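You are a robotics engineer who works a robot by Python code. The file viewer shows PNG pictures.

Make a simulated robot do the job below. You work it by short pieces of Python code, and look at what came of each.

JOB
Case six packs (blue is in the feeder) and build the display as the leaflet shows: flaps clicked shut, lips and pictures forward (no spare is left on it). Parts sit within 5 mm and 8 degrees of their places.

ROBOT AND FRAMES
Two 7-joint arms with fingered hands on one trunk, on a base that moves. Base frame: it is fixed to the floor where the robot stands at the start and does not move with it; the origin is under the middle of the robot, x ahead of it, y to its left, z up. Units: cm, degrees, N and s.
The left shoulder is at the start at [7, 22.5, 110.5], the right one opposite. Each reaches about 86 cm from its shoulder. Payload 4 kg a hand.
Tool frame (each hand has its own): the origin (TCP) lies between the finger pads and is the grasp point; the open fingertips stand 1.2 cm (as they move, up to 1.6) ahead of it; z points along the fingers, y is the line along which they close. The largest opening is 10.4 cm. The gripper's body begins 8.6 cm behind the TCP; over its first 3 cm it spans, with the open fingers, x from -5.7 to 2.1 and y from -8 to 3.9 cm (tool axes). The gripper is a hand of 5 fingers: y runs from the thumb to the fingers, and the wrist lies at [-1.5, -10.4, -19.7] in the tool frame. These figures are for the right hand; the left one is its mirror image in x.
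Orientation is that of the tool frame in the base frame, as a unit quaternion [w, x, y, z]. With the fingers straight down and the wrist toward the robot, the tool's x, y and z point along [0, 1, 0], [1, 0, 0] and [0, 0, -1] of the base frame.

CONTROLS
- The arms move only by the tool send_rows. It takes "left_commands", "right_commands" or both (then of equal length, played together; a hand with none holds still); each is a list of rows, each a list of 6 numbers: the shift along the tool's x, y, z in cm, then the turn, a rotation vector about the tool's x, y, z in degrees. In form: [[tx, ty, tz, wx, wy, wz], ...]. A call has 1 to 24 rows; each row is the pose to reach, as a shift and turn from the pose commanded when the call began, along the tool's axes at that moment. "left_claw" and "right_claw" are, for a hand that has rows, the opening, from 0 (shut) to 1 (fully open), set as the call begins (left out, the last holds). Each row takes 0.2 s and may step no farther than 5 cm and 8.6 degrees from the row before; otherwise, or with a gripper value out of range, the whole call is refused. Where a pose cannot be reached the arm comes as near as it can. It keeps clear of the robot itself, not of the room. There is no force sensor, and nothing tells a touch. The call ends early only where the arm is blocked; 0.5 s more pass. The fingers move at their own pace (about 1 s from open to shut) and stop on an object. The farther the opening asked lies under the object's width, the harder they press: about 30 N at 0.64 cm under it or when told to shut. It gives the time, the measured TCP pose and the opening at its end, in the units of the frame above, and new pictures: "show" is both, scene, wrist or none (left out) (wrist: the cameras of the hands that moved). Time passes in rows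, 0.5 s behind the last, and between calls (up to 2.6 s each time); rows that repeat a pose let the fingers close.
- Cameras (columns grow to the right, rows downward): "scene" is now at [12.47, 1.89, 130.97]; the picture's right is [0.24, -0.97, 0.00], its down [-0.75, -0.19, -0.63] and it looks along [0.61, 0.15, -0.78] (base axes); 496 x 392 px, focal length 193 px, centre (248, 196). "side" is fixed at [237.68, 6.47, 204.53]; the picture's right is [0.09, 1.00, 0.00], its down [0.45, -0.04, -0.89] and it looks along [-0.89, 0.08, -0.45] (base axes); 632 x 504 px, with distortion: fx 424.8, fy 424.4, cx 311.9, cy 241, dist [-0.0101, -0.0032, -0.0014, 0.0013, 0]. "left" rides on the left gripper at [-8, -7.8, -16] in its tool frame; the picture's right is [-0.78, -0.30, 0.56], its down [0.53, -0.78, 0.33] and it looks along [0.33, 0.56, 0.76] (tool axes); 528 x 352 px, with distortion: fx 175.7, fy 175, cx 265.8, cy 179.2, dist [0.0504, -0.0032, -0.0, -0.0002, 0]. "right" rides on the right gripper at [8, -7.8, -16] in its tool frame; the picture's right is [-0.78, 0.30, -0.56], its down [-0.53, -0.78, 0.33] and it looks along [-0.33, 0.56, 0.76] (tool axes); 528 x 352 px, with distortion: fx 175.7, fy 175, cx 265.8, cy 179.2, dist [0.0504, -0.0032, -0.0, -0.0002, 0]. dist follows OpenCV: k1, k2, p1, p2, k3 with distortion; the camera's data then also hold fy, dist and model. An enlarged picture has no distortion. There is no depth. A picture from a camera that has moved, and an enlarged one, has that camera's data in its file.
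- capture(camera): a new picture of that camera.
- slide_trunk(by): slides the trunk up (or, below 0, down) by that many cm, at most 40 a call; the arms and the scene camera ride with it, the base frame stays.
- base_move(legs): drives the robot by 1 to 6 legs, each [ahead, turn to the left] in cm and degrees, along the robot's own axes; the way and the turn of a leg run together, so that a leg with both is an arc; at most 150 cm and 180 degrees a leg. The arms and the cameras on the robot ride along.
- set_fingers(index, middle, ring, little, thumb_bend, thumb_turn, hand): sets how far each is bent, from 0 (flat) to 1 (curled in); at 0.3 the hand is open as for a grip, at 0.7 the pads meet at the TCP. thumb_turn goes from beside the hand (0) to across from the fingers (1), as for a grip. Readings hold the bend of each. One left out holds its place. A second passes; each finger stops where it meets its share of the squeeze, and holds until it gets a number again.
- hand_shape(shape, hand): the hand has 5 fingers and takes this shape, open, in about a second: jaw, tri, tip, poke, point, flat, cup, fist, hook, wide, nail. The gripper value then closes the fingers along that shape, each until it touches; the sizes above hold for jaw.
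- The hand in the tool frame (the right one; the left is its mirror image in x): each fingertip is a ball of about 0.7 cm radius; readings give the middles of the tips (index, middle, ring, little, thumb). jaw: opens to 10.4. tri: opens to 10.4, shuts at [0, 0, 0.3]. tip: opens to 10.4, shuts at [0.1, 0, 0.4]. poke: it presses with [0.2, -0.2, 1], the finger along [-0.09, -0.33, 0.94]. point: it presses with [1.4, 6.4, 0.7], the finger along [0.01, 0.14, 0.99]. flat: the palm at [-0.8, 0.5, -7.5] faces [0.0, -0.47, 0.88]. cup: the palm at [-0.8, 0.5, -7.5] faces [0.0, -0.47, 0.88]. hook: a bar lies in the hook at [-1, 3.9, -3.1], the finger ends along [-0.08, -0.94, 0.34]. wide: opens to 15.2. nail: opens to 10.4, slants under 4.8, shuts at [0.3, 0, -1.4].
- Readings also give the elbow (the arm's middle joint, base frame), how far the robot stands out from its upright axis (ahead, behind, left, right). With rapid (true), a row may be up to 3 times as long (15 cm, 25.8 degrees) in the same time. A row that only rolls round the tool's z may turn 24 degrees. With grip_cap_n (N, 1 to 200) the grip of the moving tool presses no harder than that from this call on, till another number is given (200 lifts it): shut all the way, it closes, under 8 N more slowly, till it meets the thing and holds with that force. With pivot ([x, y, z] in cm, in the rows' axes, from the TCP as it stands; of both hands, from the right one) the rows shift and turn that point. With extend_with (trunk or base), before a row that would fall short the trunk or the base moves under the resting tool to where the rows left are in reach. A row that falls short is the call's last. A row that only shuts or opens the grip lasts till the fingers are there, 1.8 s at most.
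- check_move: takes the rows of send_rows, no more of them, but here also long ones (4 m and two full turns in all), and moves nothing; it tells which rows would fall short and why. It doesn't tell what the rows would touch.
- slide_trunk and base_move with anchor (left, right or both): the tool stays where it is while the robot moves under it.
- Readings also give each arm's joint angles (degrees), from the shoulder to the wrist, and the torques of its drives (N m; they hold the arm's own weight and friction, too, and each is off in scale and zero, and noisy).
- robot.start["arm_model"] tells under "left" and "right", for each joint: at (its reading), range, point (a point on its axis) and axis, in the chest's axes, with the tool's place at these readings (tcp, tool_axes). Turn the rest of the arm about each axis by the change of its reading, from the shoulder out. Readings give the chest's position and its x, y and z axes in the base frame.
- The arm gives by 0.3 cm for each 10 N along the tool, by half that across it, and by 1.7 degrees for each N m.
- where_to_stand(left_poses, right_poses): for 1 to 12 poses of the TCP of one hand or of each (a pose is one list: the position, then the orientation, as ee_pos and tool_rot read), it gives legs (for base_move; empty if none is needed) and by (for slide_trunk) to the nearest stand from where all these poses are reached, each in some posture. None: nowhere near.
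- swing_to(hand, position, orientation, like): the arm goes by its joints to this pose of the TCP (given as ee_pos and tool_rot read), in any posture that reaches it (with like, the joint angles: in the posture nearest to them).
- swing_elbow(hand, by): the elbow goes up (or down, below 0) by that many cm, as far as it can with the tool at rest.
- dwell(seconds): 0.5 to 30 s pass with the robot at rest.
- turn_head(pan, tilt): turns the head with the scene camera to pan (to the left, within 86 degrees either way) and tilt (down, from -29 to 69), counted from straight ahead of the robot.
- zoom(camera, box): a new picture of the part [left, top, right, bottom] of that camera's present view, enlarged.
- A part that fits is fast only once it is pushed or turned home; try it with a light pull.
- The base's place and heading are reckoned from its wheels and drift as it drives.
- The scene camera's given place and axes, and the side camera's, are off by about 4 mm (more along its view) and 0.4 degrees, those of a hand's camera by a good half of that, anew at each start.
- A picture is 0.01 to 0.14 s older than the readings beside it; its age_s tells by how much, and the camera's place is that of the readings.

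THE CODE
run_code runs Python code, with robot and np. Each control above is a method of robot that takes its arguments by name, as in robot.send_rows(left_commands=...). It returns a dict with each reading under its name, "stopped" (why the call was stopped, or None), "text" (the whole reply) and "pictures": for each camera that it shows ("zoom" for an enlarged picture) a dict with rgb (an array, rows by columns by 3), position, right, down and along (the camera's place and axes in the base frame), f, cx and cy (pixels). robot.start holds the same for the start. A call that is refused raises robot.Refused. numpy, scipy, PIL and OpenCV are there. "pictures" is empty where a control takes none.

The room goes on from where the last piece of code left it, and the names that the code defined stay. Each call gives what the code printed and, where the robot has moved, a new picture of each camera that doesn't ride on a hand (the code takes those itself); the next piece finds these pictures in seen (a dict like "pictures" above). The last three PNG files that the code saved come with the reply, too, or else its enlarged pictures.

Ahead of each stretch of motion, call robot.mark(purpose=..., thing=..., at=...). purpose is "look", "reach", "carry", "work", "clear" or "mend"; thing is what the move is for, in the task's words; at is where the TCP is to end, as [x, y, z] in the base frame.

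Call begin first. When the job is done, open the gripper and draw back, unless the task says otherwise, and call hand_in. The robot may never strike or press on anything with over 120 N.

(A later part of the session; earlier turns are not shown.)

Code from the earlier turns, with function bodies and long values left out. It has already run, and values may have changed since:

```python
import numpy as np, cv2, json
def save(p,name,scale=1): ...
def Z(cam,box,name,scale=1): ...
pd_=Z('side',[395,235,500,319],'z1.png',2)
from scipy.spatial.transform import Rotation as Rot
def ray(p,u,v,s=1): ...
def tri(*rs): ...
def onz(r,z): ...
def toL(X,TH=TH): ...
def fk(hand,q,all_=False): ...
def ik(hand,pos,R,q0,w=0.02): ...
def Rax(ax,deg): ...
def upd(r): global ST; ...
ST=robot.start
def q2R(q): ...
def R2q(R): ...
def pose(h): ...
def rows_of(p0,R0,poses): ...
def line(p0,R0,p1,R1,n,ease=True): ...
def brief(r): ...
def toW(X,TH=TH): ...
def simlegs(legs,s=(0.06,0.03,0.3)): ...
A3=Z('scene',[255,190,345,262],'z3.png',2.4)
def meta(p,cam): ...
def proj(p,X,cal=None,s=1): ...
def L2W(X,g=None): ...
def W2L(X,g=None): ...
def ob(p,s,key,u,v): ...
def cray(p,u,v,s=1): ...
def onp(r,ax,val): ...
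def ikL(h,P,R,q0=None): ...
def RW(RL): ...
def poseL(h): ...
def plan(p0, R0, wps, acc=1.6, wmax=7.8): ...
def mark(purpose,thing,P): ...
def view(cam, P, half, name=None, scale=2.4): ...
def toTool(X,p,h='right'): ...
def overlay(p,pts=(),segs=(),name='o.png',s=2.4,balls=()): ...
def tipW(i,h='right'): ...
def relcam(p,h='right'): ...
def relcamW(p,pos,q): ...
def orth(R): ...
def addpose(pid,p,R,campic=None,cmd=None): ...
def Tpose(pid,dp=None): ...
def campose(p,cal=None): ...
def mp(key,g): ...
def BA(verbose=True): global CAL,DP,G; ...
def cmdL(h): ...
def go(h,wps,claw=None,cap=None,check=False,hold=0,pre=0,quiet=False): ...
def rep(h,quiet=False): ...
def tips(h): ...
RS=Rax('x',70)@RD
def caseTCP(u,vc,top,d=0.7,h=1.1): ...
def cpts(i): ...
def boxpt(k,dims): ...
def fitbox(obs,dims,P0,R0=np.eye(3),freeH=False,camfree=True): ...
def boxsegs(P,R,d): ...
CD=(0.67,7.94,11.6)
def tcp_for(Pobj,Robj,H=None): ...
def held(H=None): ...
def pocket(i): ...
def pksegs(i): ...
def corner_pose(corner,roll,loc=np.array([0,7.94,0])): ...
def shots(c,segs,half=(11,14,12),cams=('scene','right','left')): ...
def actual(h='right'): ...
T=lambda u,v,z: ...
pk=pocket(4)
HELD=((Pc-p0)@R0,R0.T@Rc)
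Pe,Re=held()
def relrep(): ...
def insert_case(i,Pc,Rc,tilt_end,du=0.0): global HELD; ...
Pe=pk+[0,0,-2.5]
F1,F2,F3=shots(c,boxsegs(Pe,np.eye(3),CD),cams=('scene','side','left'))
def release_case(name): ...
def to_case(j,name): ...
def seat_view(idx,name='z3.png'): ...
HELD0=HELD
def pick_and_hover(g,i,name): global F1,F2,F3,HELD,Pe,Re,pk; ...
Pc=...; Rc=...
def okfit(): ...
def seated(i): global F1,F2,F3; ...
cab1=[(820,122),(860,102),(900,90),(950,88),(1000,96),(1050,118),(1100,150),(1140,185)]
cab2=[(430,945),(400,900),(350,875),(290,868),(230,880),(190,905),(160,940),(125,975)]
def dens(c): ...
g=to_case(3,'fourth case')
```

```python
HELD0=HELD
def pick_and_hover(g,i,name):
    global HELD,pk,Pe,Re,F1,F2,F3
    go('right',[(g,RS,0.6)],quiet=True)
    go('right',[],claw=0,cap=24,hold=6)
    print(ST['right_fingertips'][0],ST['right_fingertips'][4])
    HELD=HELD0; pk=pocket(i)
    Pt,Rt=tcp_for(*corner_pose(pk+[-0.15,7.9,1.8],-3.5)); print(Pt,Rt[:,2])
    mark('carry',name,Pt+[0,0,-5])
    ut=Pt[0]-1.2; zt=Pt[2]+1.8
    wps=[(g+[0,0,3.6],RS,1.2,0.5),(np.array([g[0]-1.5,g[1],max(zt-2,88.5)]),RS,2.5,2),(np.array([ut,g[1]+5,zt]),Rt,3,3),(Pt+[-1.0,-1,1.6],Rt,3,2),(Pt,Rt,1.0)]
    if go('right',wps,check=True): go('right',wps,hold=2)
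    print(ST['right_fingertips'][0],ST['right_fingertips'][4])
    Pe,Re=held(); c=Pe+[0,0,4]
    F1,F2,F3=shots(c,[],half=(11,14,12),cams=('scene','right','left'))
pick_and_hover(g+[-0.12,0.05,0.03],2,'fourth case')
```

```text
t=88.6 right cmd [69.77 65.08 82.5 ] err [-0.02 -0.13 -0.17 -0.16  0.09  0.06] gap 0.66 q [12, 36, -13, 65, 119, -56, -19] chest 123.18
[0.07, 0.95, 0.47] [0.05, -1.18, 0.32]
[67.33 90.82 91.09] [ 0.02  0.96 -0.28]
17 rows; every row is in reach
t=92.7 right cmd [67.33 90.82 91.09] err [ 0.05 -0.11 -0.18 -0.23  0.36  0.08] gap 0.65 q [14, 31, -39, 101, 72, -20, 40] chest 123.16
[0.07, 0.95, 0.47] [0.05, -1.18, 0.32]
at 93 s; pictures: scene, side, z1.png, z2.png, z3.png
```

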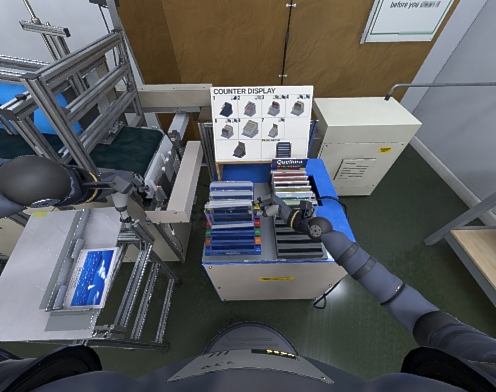

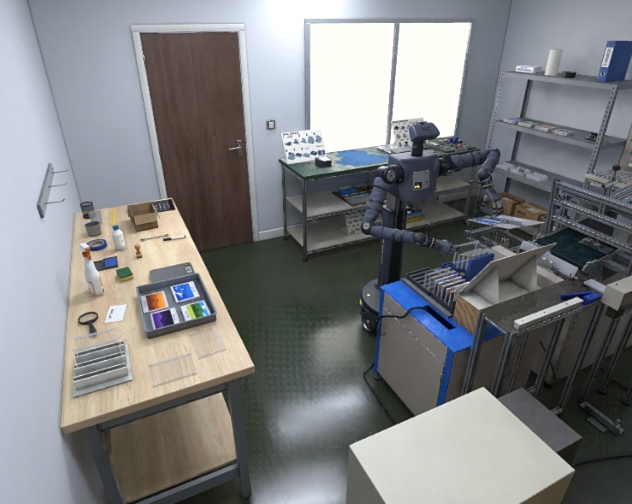

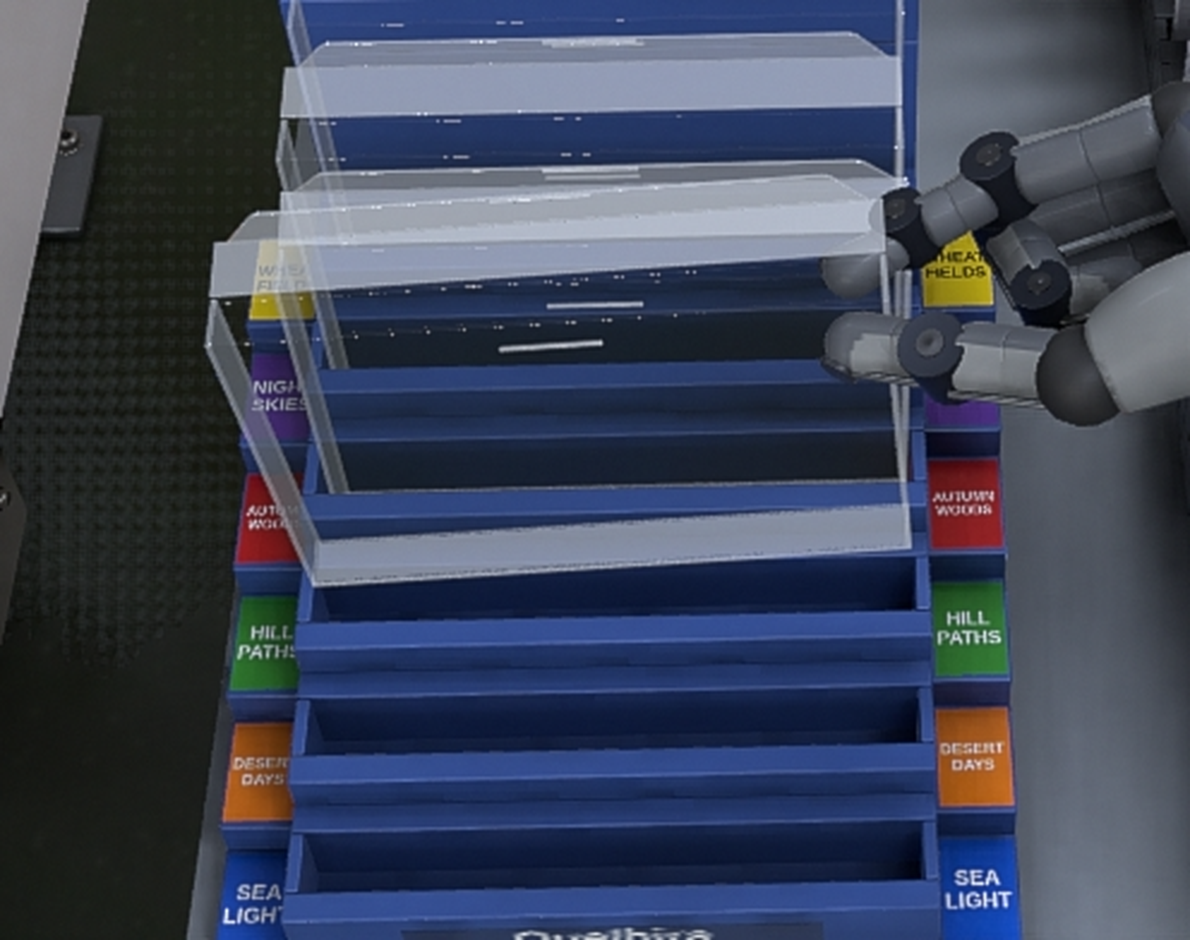

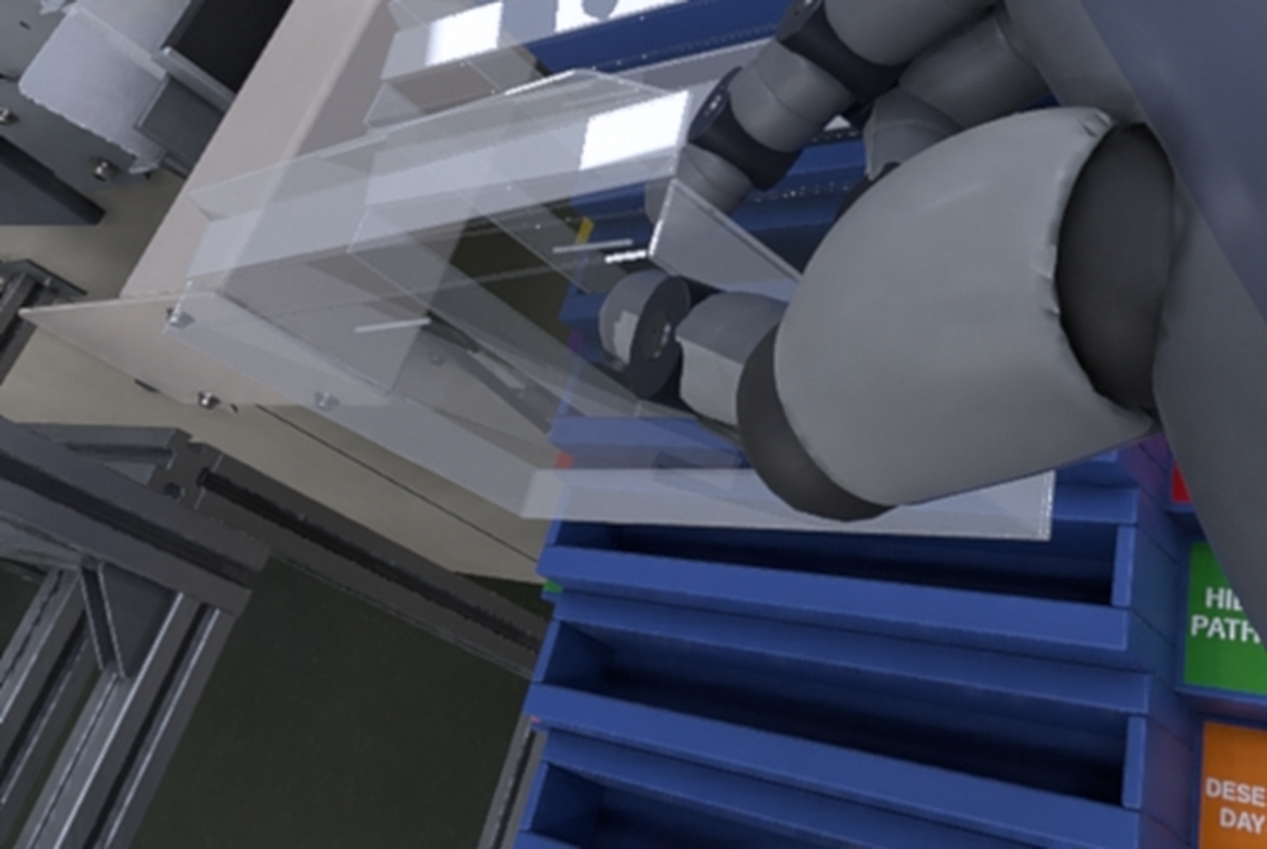

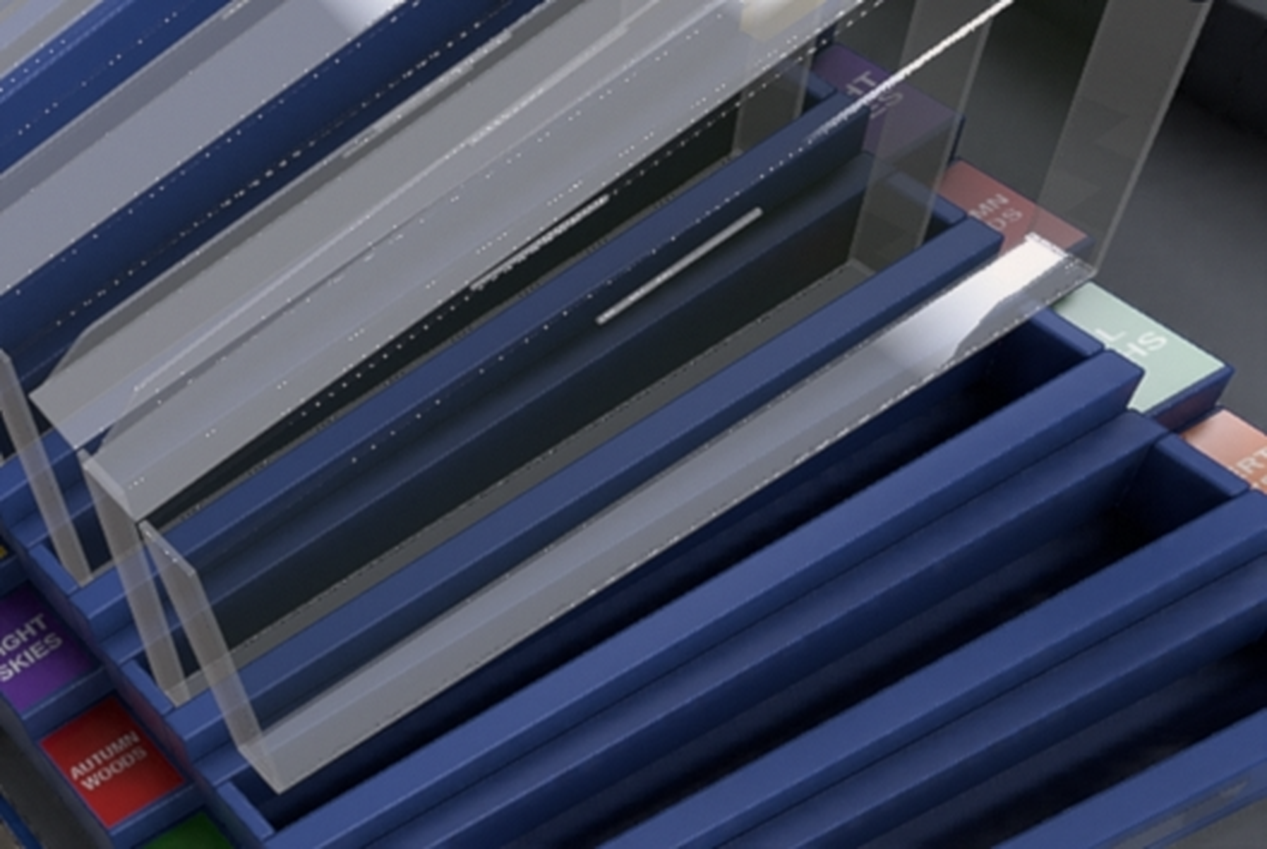

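```python
Pc,Rc=fitbox([(F1,2.4,{'tBL':(210,299),'tFL':(205,345),'bFL':(311,587),'bBL':(316,543),'bFR':(912,547),'bBR':(909,504),'tBR':(886,252)}),
 (F2,2.4,{'tFL':(166,328),'tBL':(188,280),'bFR':(1050,540),'bBR':(1055,470),'tFR':(648,257),'tBR':(676,176),'bFL':(522,517)}),
 (F3,2.4,{'bFL':(278,795),'bBL':(238,746),'bFR':(1098,275),'bBR':(1031,232),'tBL':(138,523),'tFL':(193,570)})],CD,Pe)
relrep()
if okfit(): insert_case(2,Pc,Rc,19,du=-0.06); seated(2)
```

```text
bottom [67.34 97.76 79.81] rot [-3.39 -1.62  0.83] H 11.6 sd [  0.02   0.01   0.03   0.08   0.11   0.08 100.  ] res [0, 0, 0, 1, 1, 0, 0, 0, -1, 1, -1, 0, 0, 1, -2, 1, 0, -1, -1, 0, 0, 1, 2, -1, 0, 0, 0, 0, 1, -2, 0, 1, 0, -2, 0, 0, 0, -2, -2, 2]
euler [-3.41 -1.59  0.88] corners rel pocket [-0.04  7.9   1.66] [ 0.18 -7.95  2.6 ] top [-0.26  0.66 13.7 ]
tilt 15.228567661961218 [67.4  90.64 89.67] [67.4  90.64 86.82] [67.4  90.19 86.06]
t=95.4 right cmd [67.4  90.19 86.06] err [ 0.14  0.04 -0.11 -0.16 -0.    0.11] gap 0.65 q [14, 31, -42, 95, 77, -17, 32] chest 123.16
at 95 s; pictures: scene, side, z1.png, z2.png, z3.png
```

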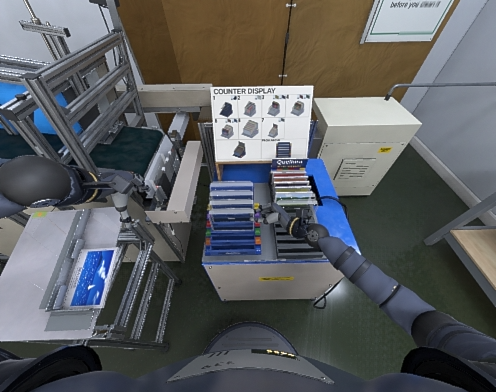

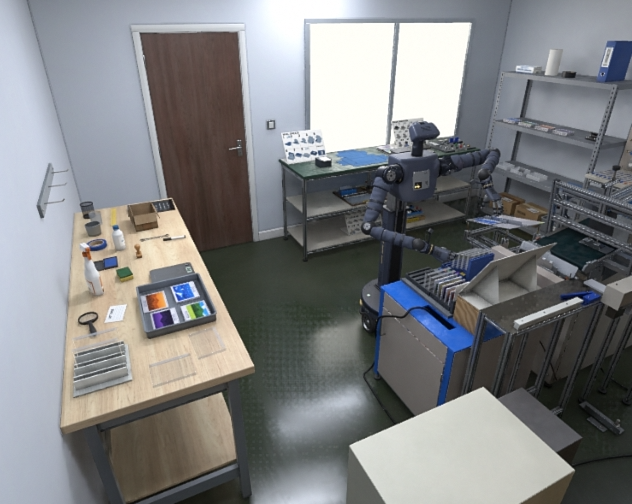

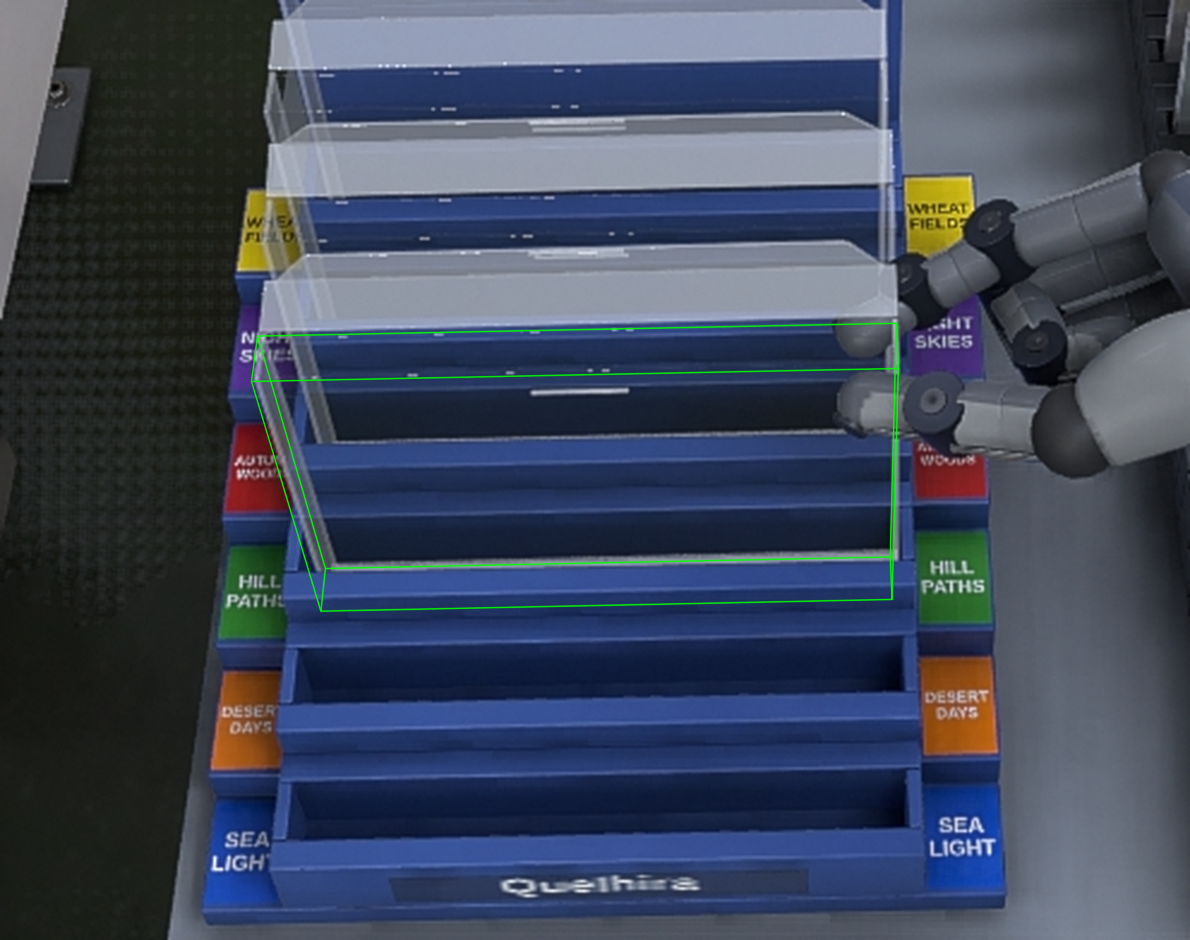

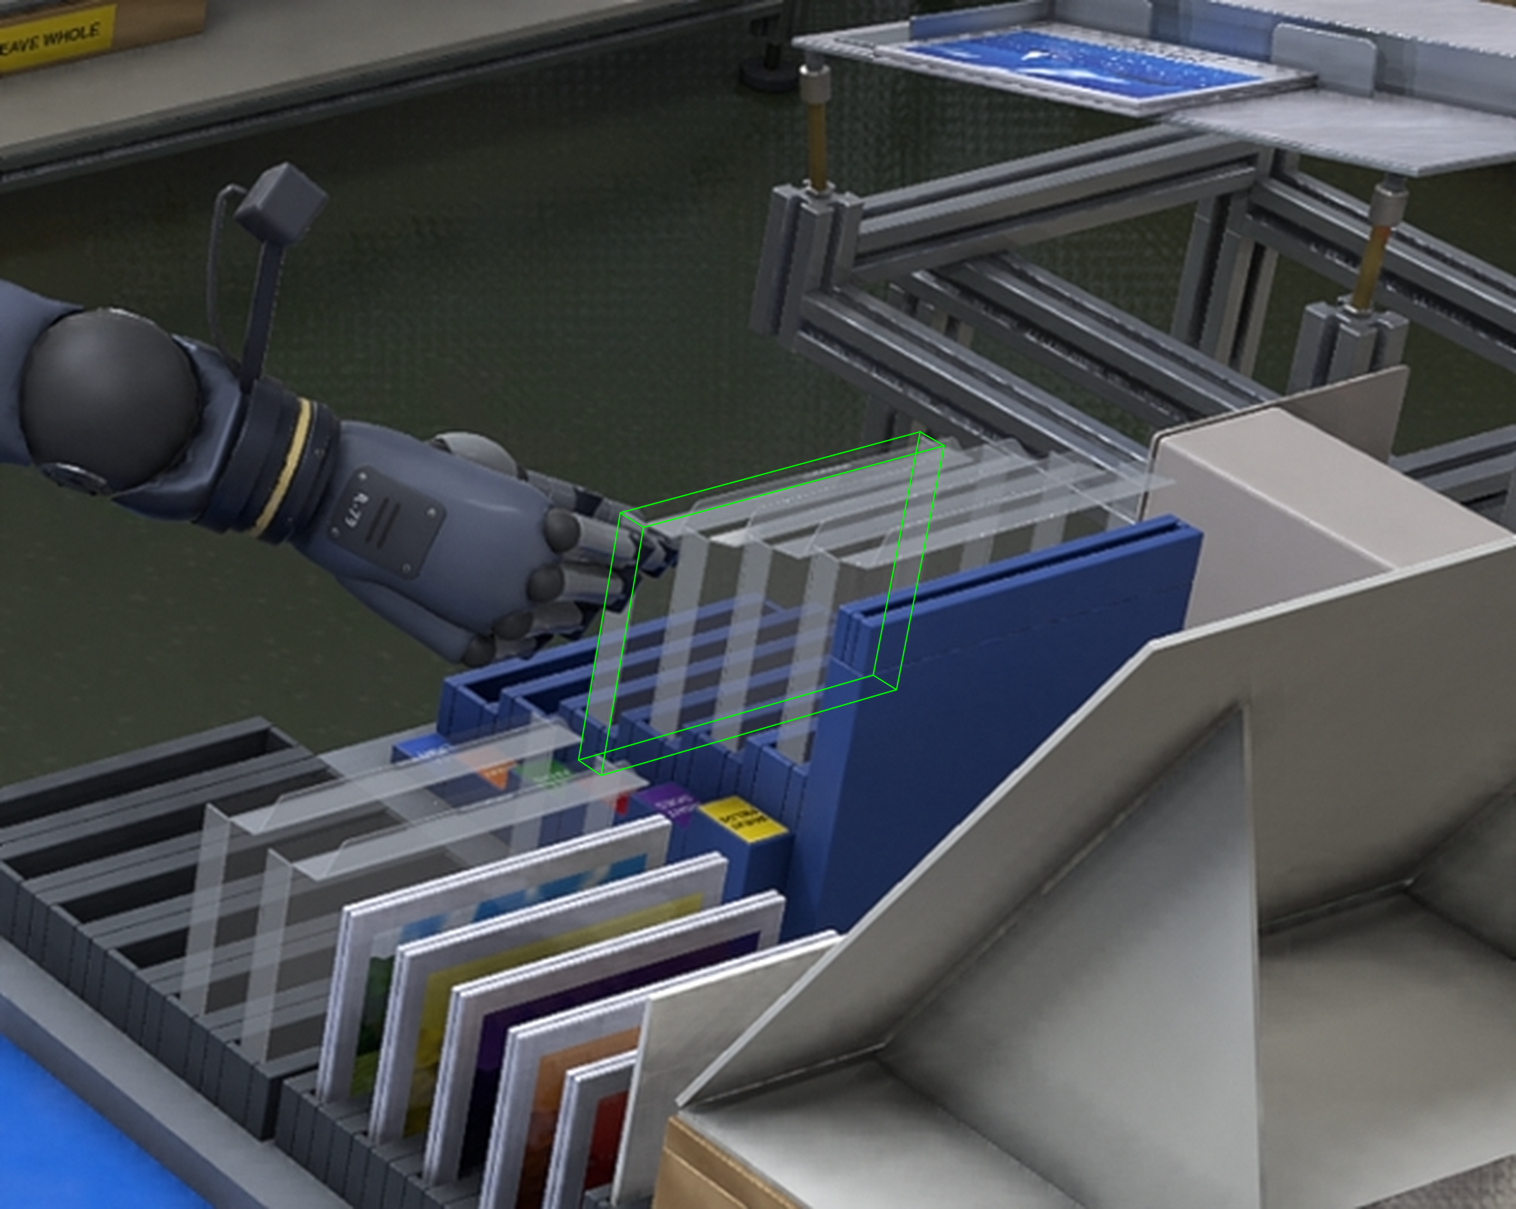

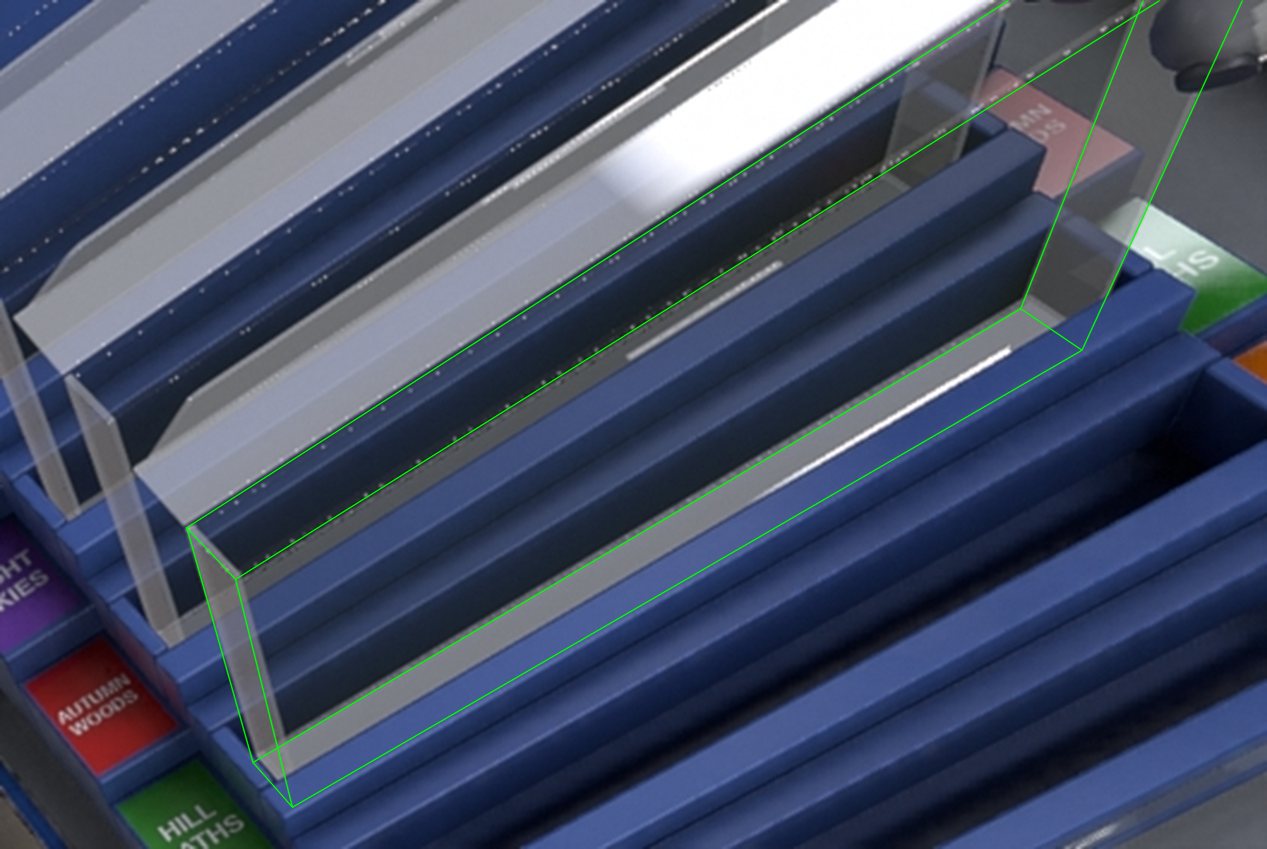

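```python
release_case('fourth case')
g=to_case(4,'fifth case'); seat_view([2,3,4,5]);
```

```text
t=97.6 right cmd [67.11 88.39 86.68] err [-0.07  0.05 -0.27  0.07  0.23 -0.  ] gap 2.05 q [14, 33, -41, 96, 81, -18, 30] chest 123.16
14 rows; every row is in reach
t=100.9 right cmd [73.48 63.52 83.02] err [ 0.28  0.1   0.05 -0.12  0.32  0.02] gap 2.05 q [22, 35, -17, 54, 121, -59, -22] chest 123.23
[0.02, 1.43, 0.4] [-0.05, -1.59, 0.18]
at 101 s; pictures: scene, side, z1.png, z2.png, z3.png
```

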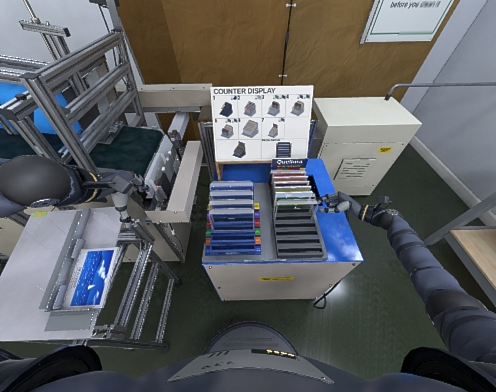

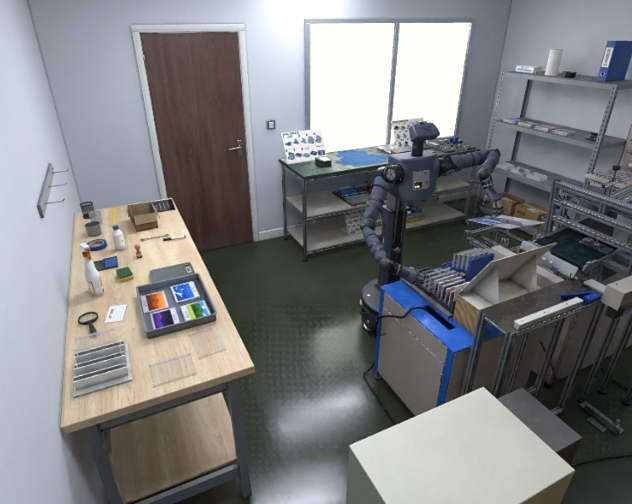

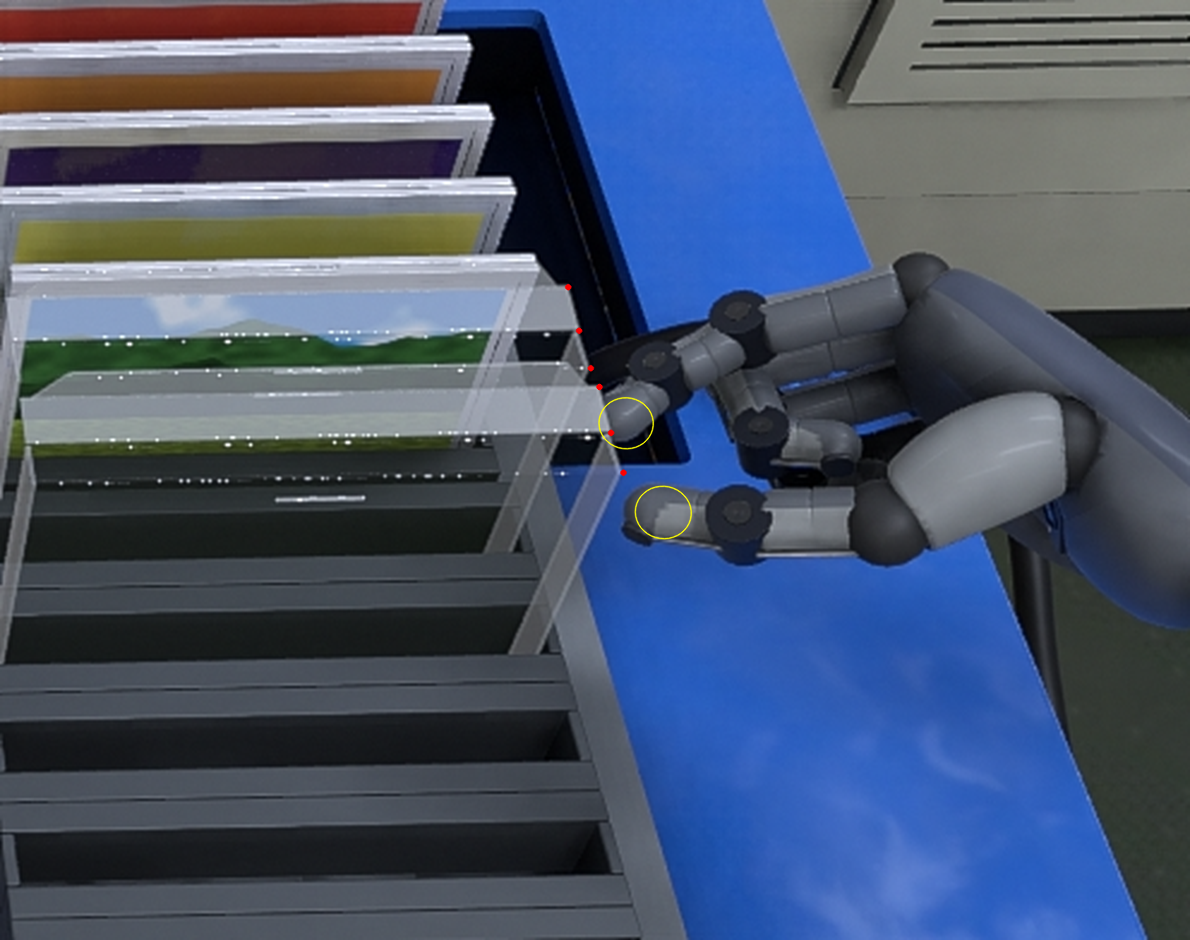

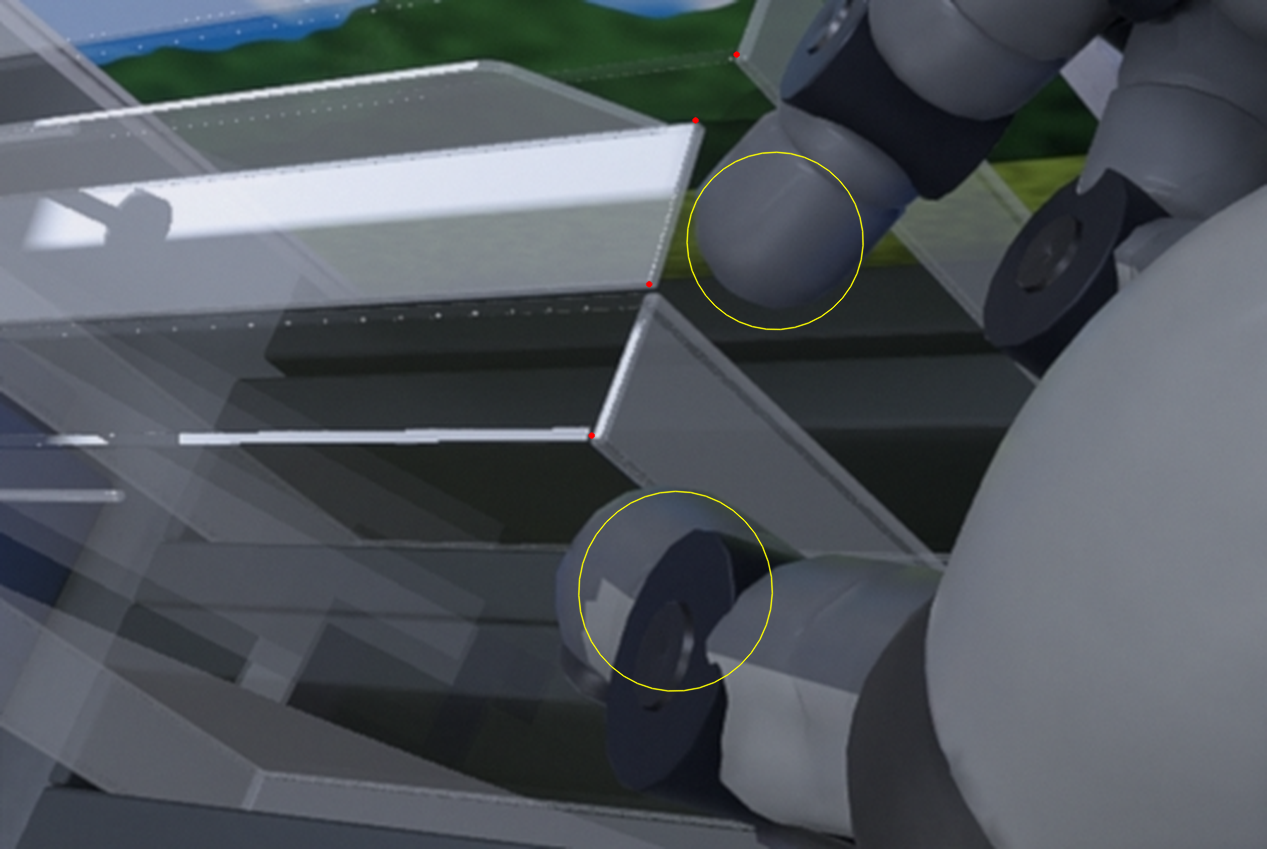

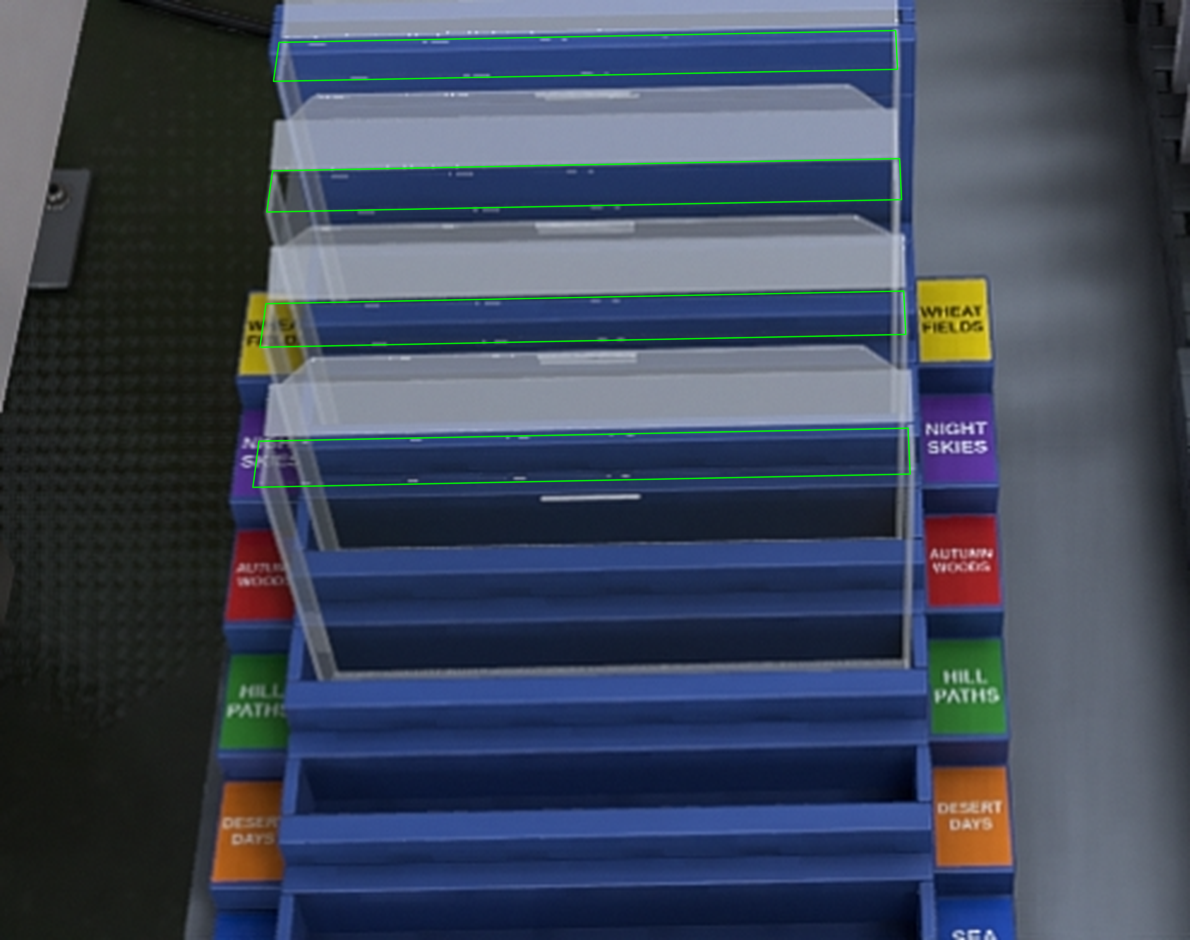

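```python
pick_and_hover(g+[-0.08,0.0,0.0],1,'fifth case')
```

```text
t=103.9 right cmd [73.4  65.03 82.47] err [ 0.08 -0.11 -0.03 -0.11  0.29 -0.11] gap 1.06 q [21, 34, -17, 56, 120, -57, -21] chest 123.23
[0.18, 0.87, 0.32] [-0.05, -1.14, 0.31]
[64.02 90.82 89.9 ] [ 0.02  0.96 -0.28]
18 rows; every row is in reach
t=108.0 right cmd [64.02 90.82 89.9 ] err [ 0.11  0.23 -0.01 -0.29  0.16  0.25] gap 1.06 q [12, 35, -43, 105, 67, -15, 46] chest 123.23
[0.18, 0.87, 0.32] [-0.05, -1.14, 0.31]
at 108 s; pictures: scene, side, z1.png, z2.png, z3.png
```

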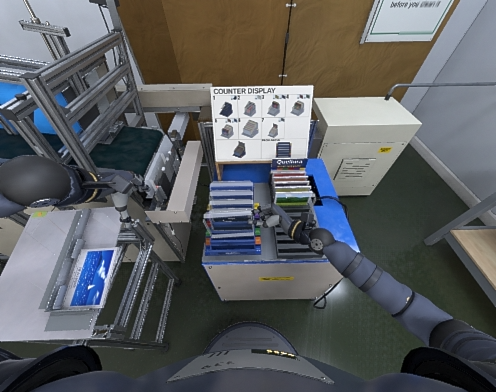

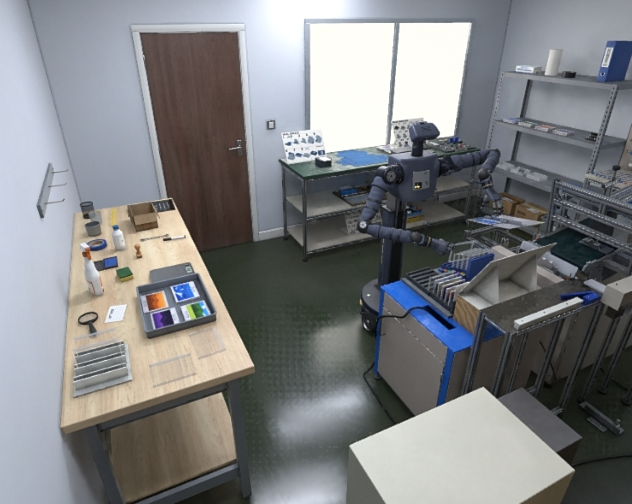

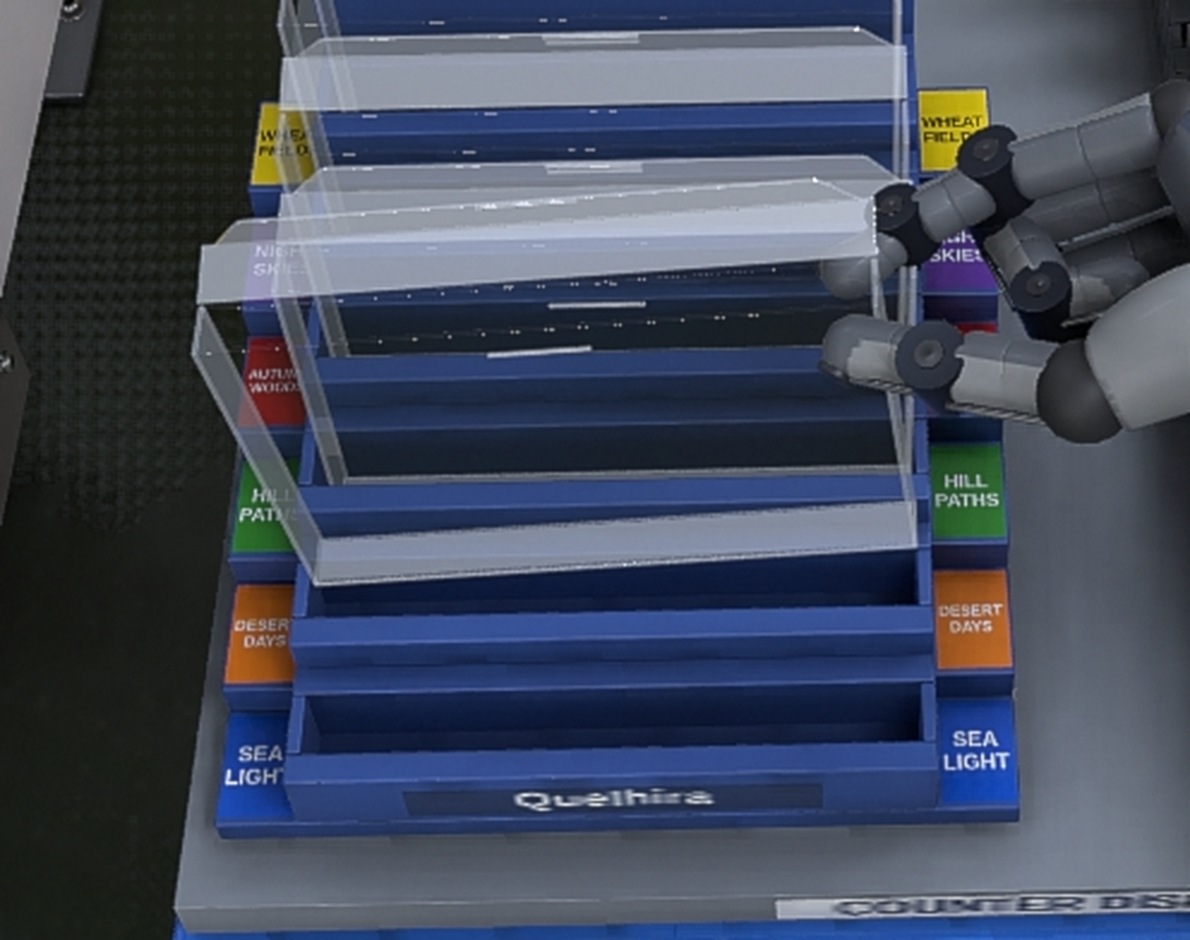

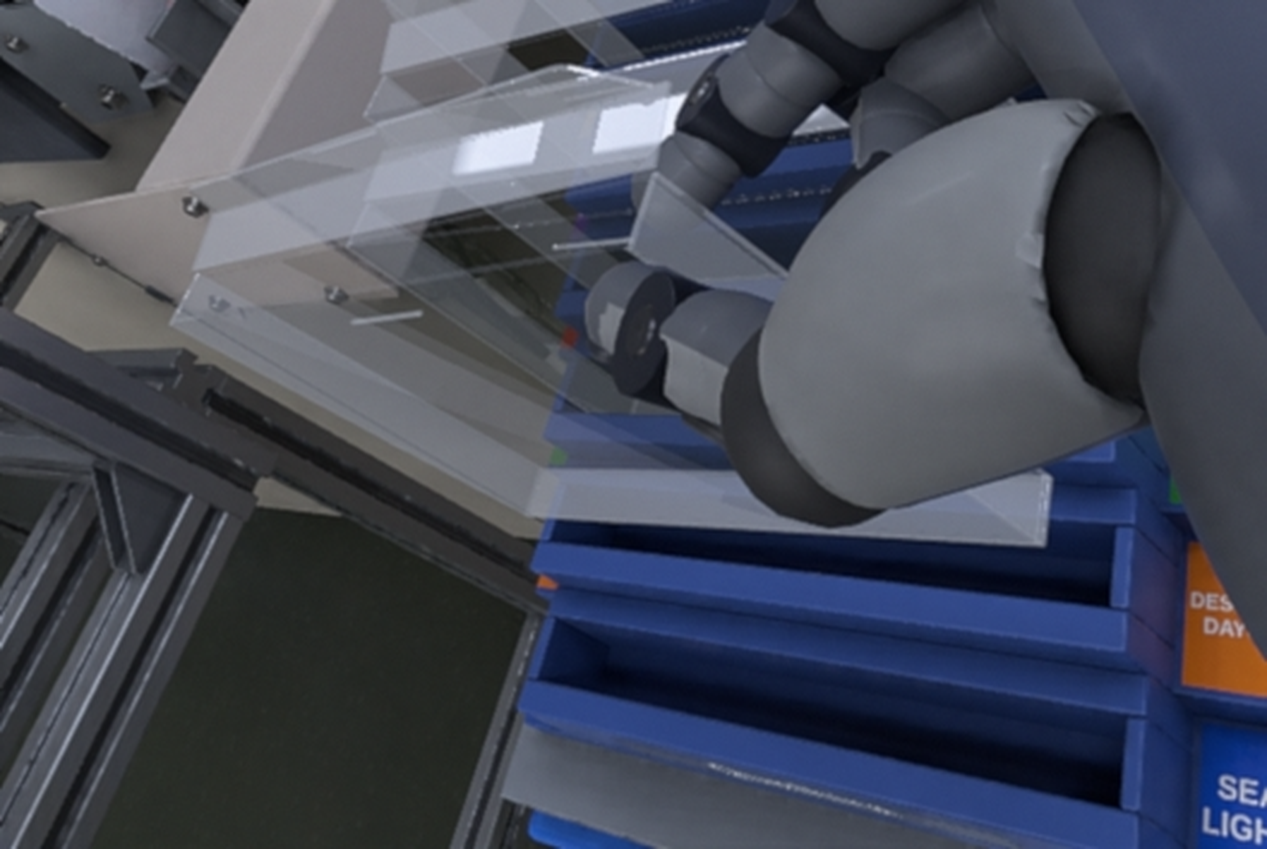

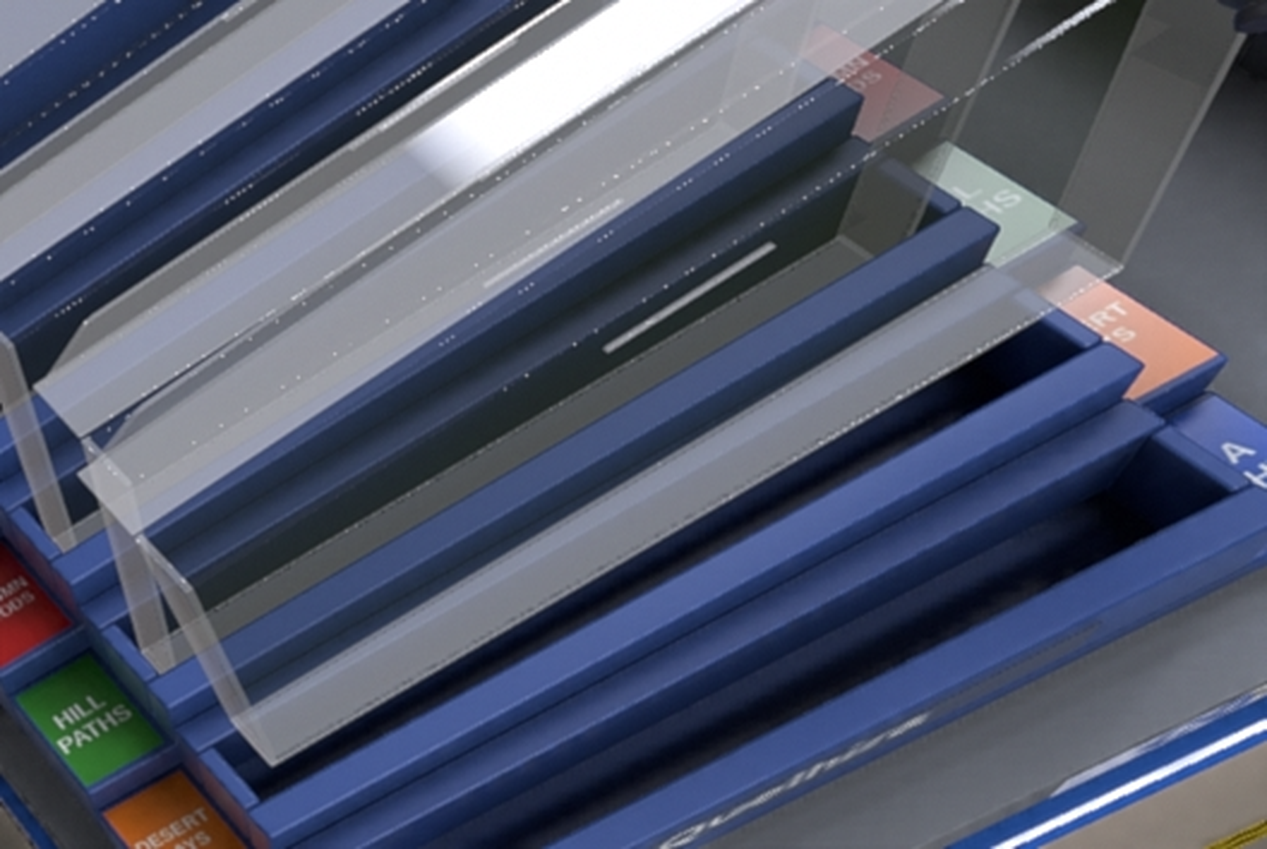

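```python
Pc,Rc=fitbox([(F1,2.4,{'tBL':(197,305),'tFL':(191,353),'bFL':(312,587),'bBL':(317,541),'bFR':(919,546),'bBR':(915,501),'tBR':(878,253)}),
 (F2,2.4,{'tFL':(170,322),'tBL':(194,274),'bFR':(1047,546),'bBR':(1052,474),'tFR':(628,251),'tBR':(657,172),'bFL':(526,515)}),
 (F3,2.4,{'bFL':(273,767),'bBL':(231,718),'bFR':(1124,268),'bBR':(1058,225),'tBL':(134,537),'tFL':(191,588)})],CD,Pe)
relrep()
if okfit(): insert_case(1,Pc,Rc,18,du=-0.04); seated(1)
```

```text
bottom [63.93 97.65 78.7 ] rot [-5.16 -0.39  0.05] H 11.6 sd [  0.02   0.01   0.03   0.08   0.11   0.08 100.  ] res [0, 0, -1, 1, 0, 0, 0, 0, -2, 1, 0, 0, -1, 3, -1, 0, 1, -1, -2, 1, 0, 2, 1, -1, 0, -1, 0, 1, 0, -1, 0, 0, 1, -1, -2, -2, 1, -2, -2, 1]
euler [-5.16 -0.39  0.06] corners rel pocket [-0.04  7.77  1.49] [-0.03 -8.05  2.92] top [-0.11  0.9  13.76]
tilt 15.186968853691294 [64.08 90.75 88.65] [64.08 90.75 85.8 ] [64.08 89.98 84.57]
t=110.7 right cmd [64.08 89.98 84.57] err [ 0.32  0.03  0.9   0.57 -0.39 -0.34] gap 1.06 q [15, 36, -51, 98, 92, -8, 21] chest 123.24
at 111 s; pictures: scene, side, z1.png, z2.png, z3.png
```

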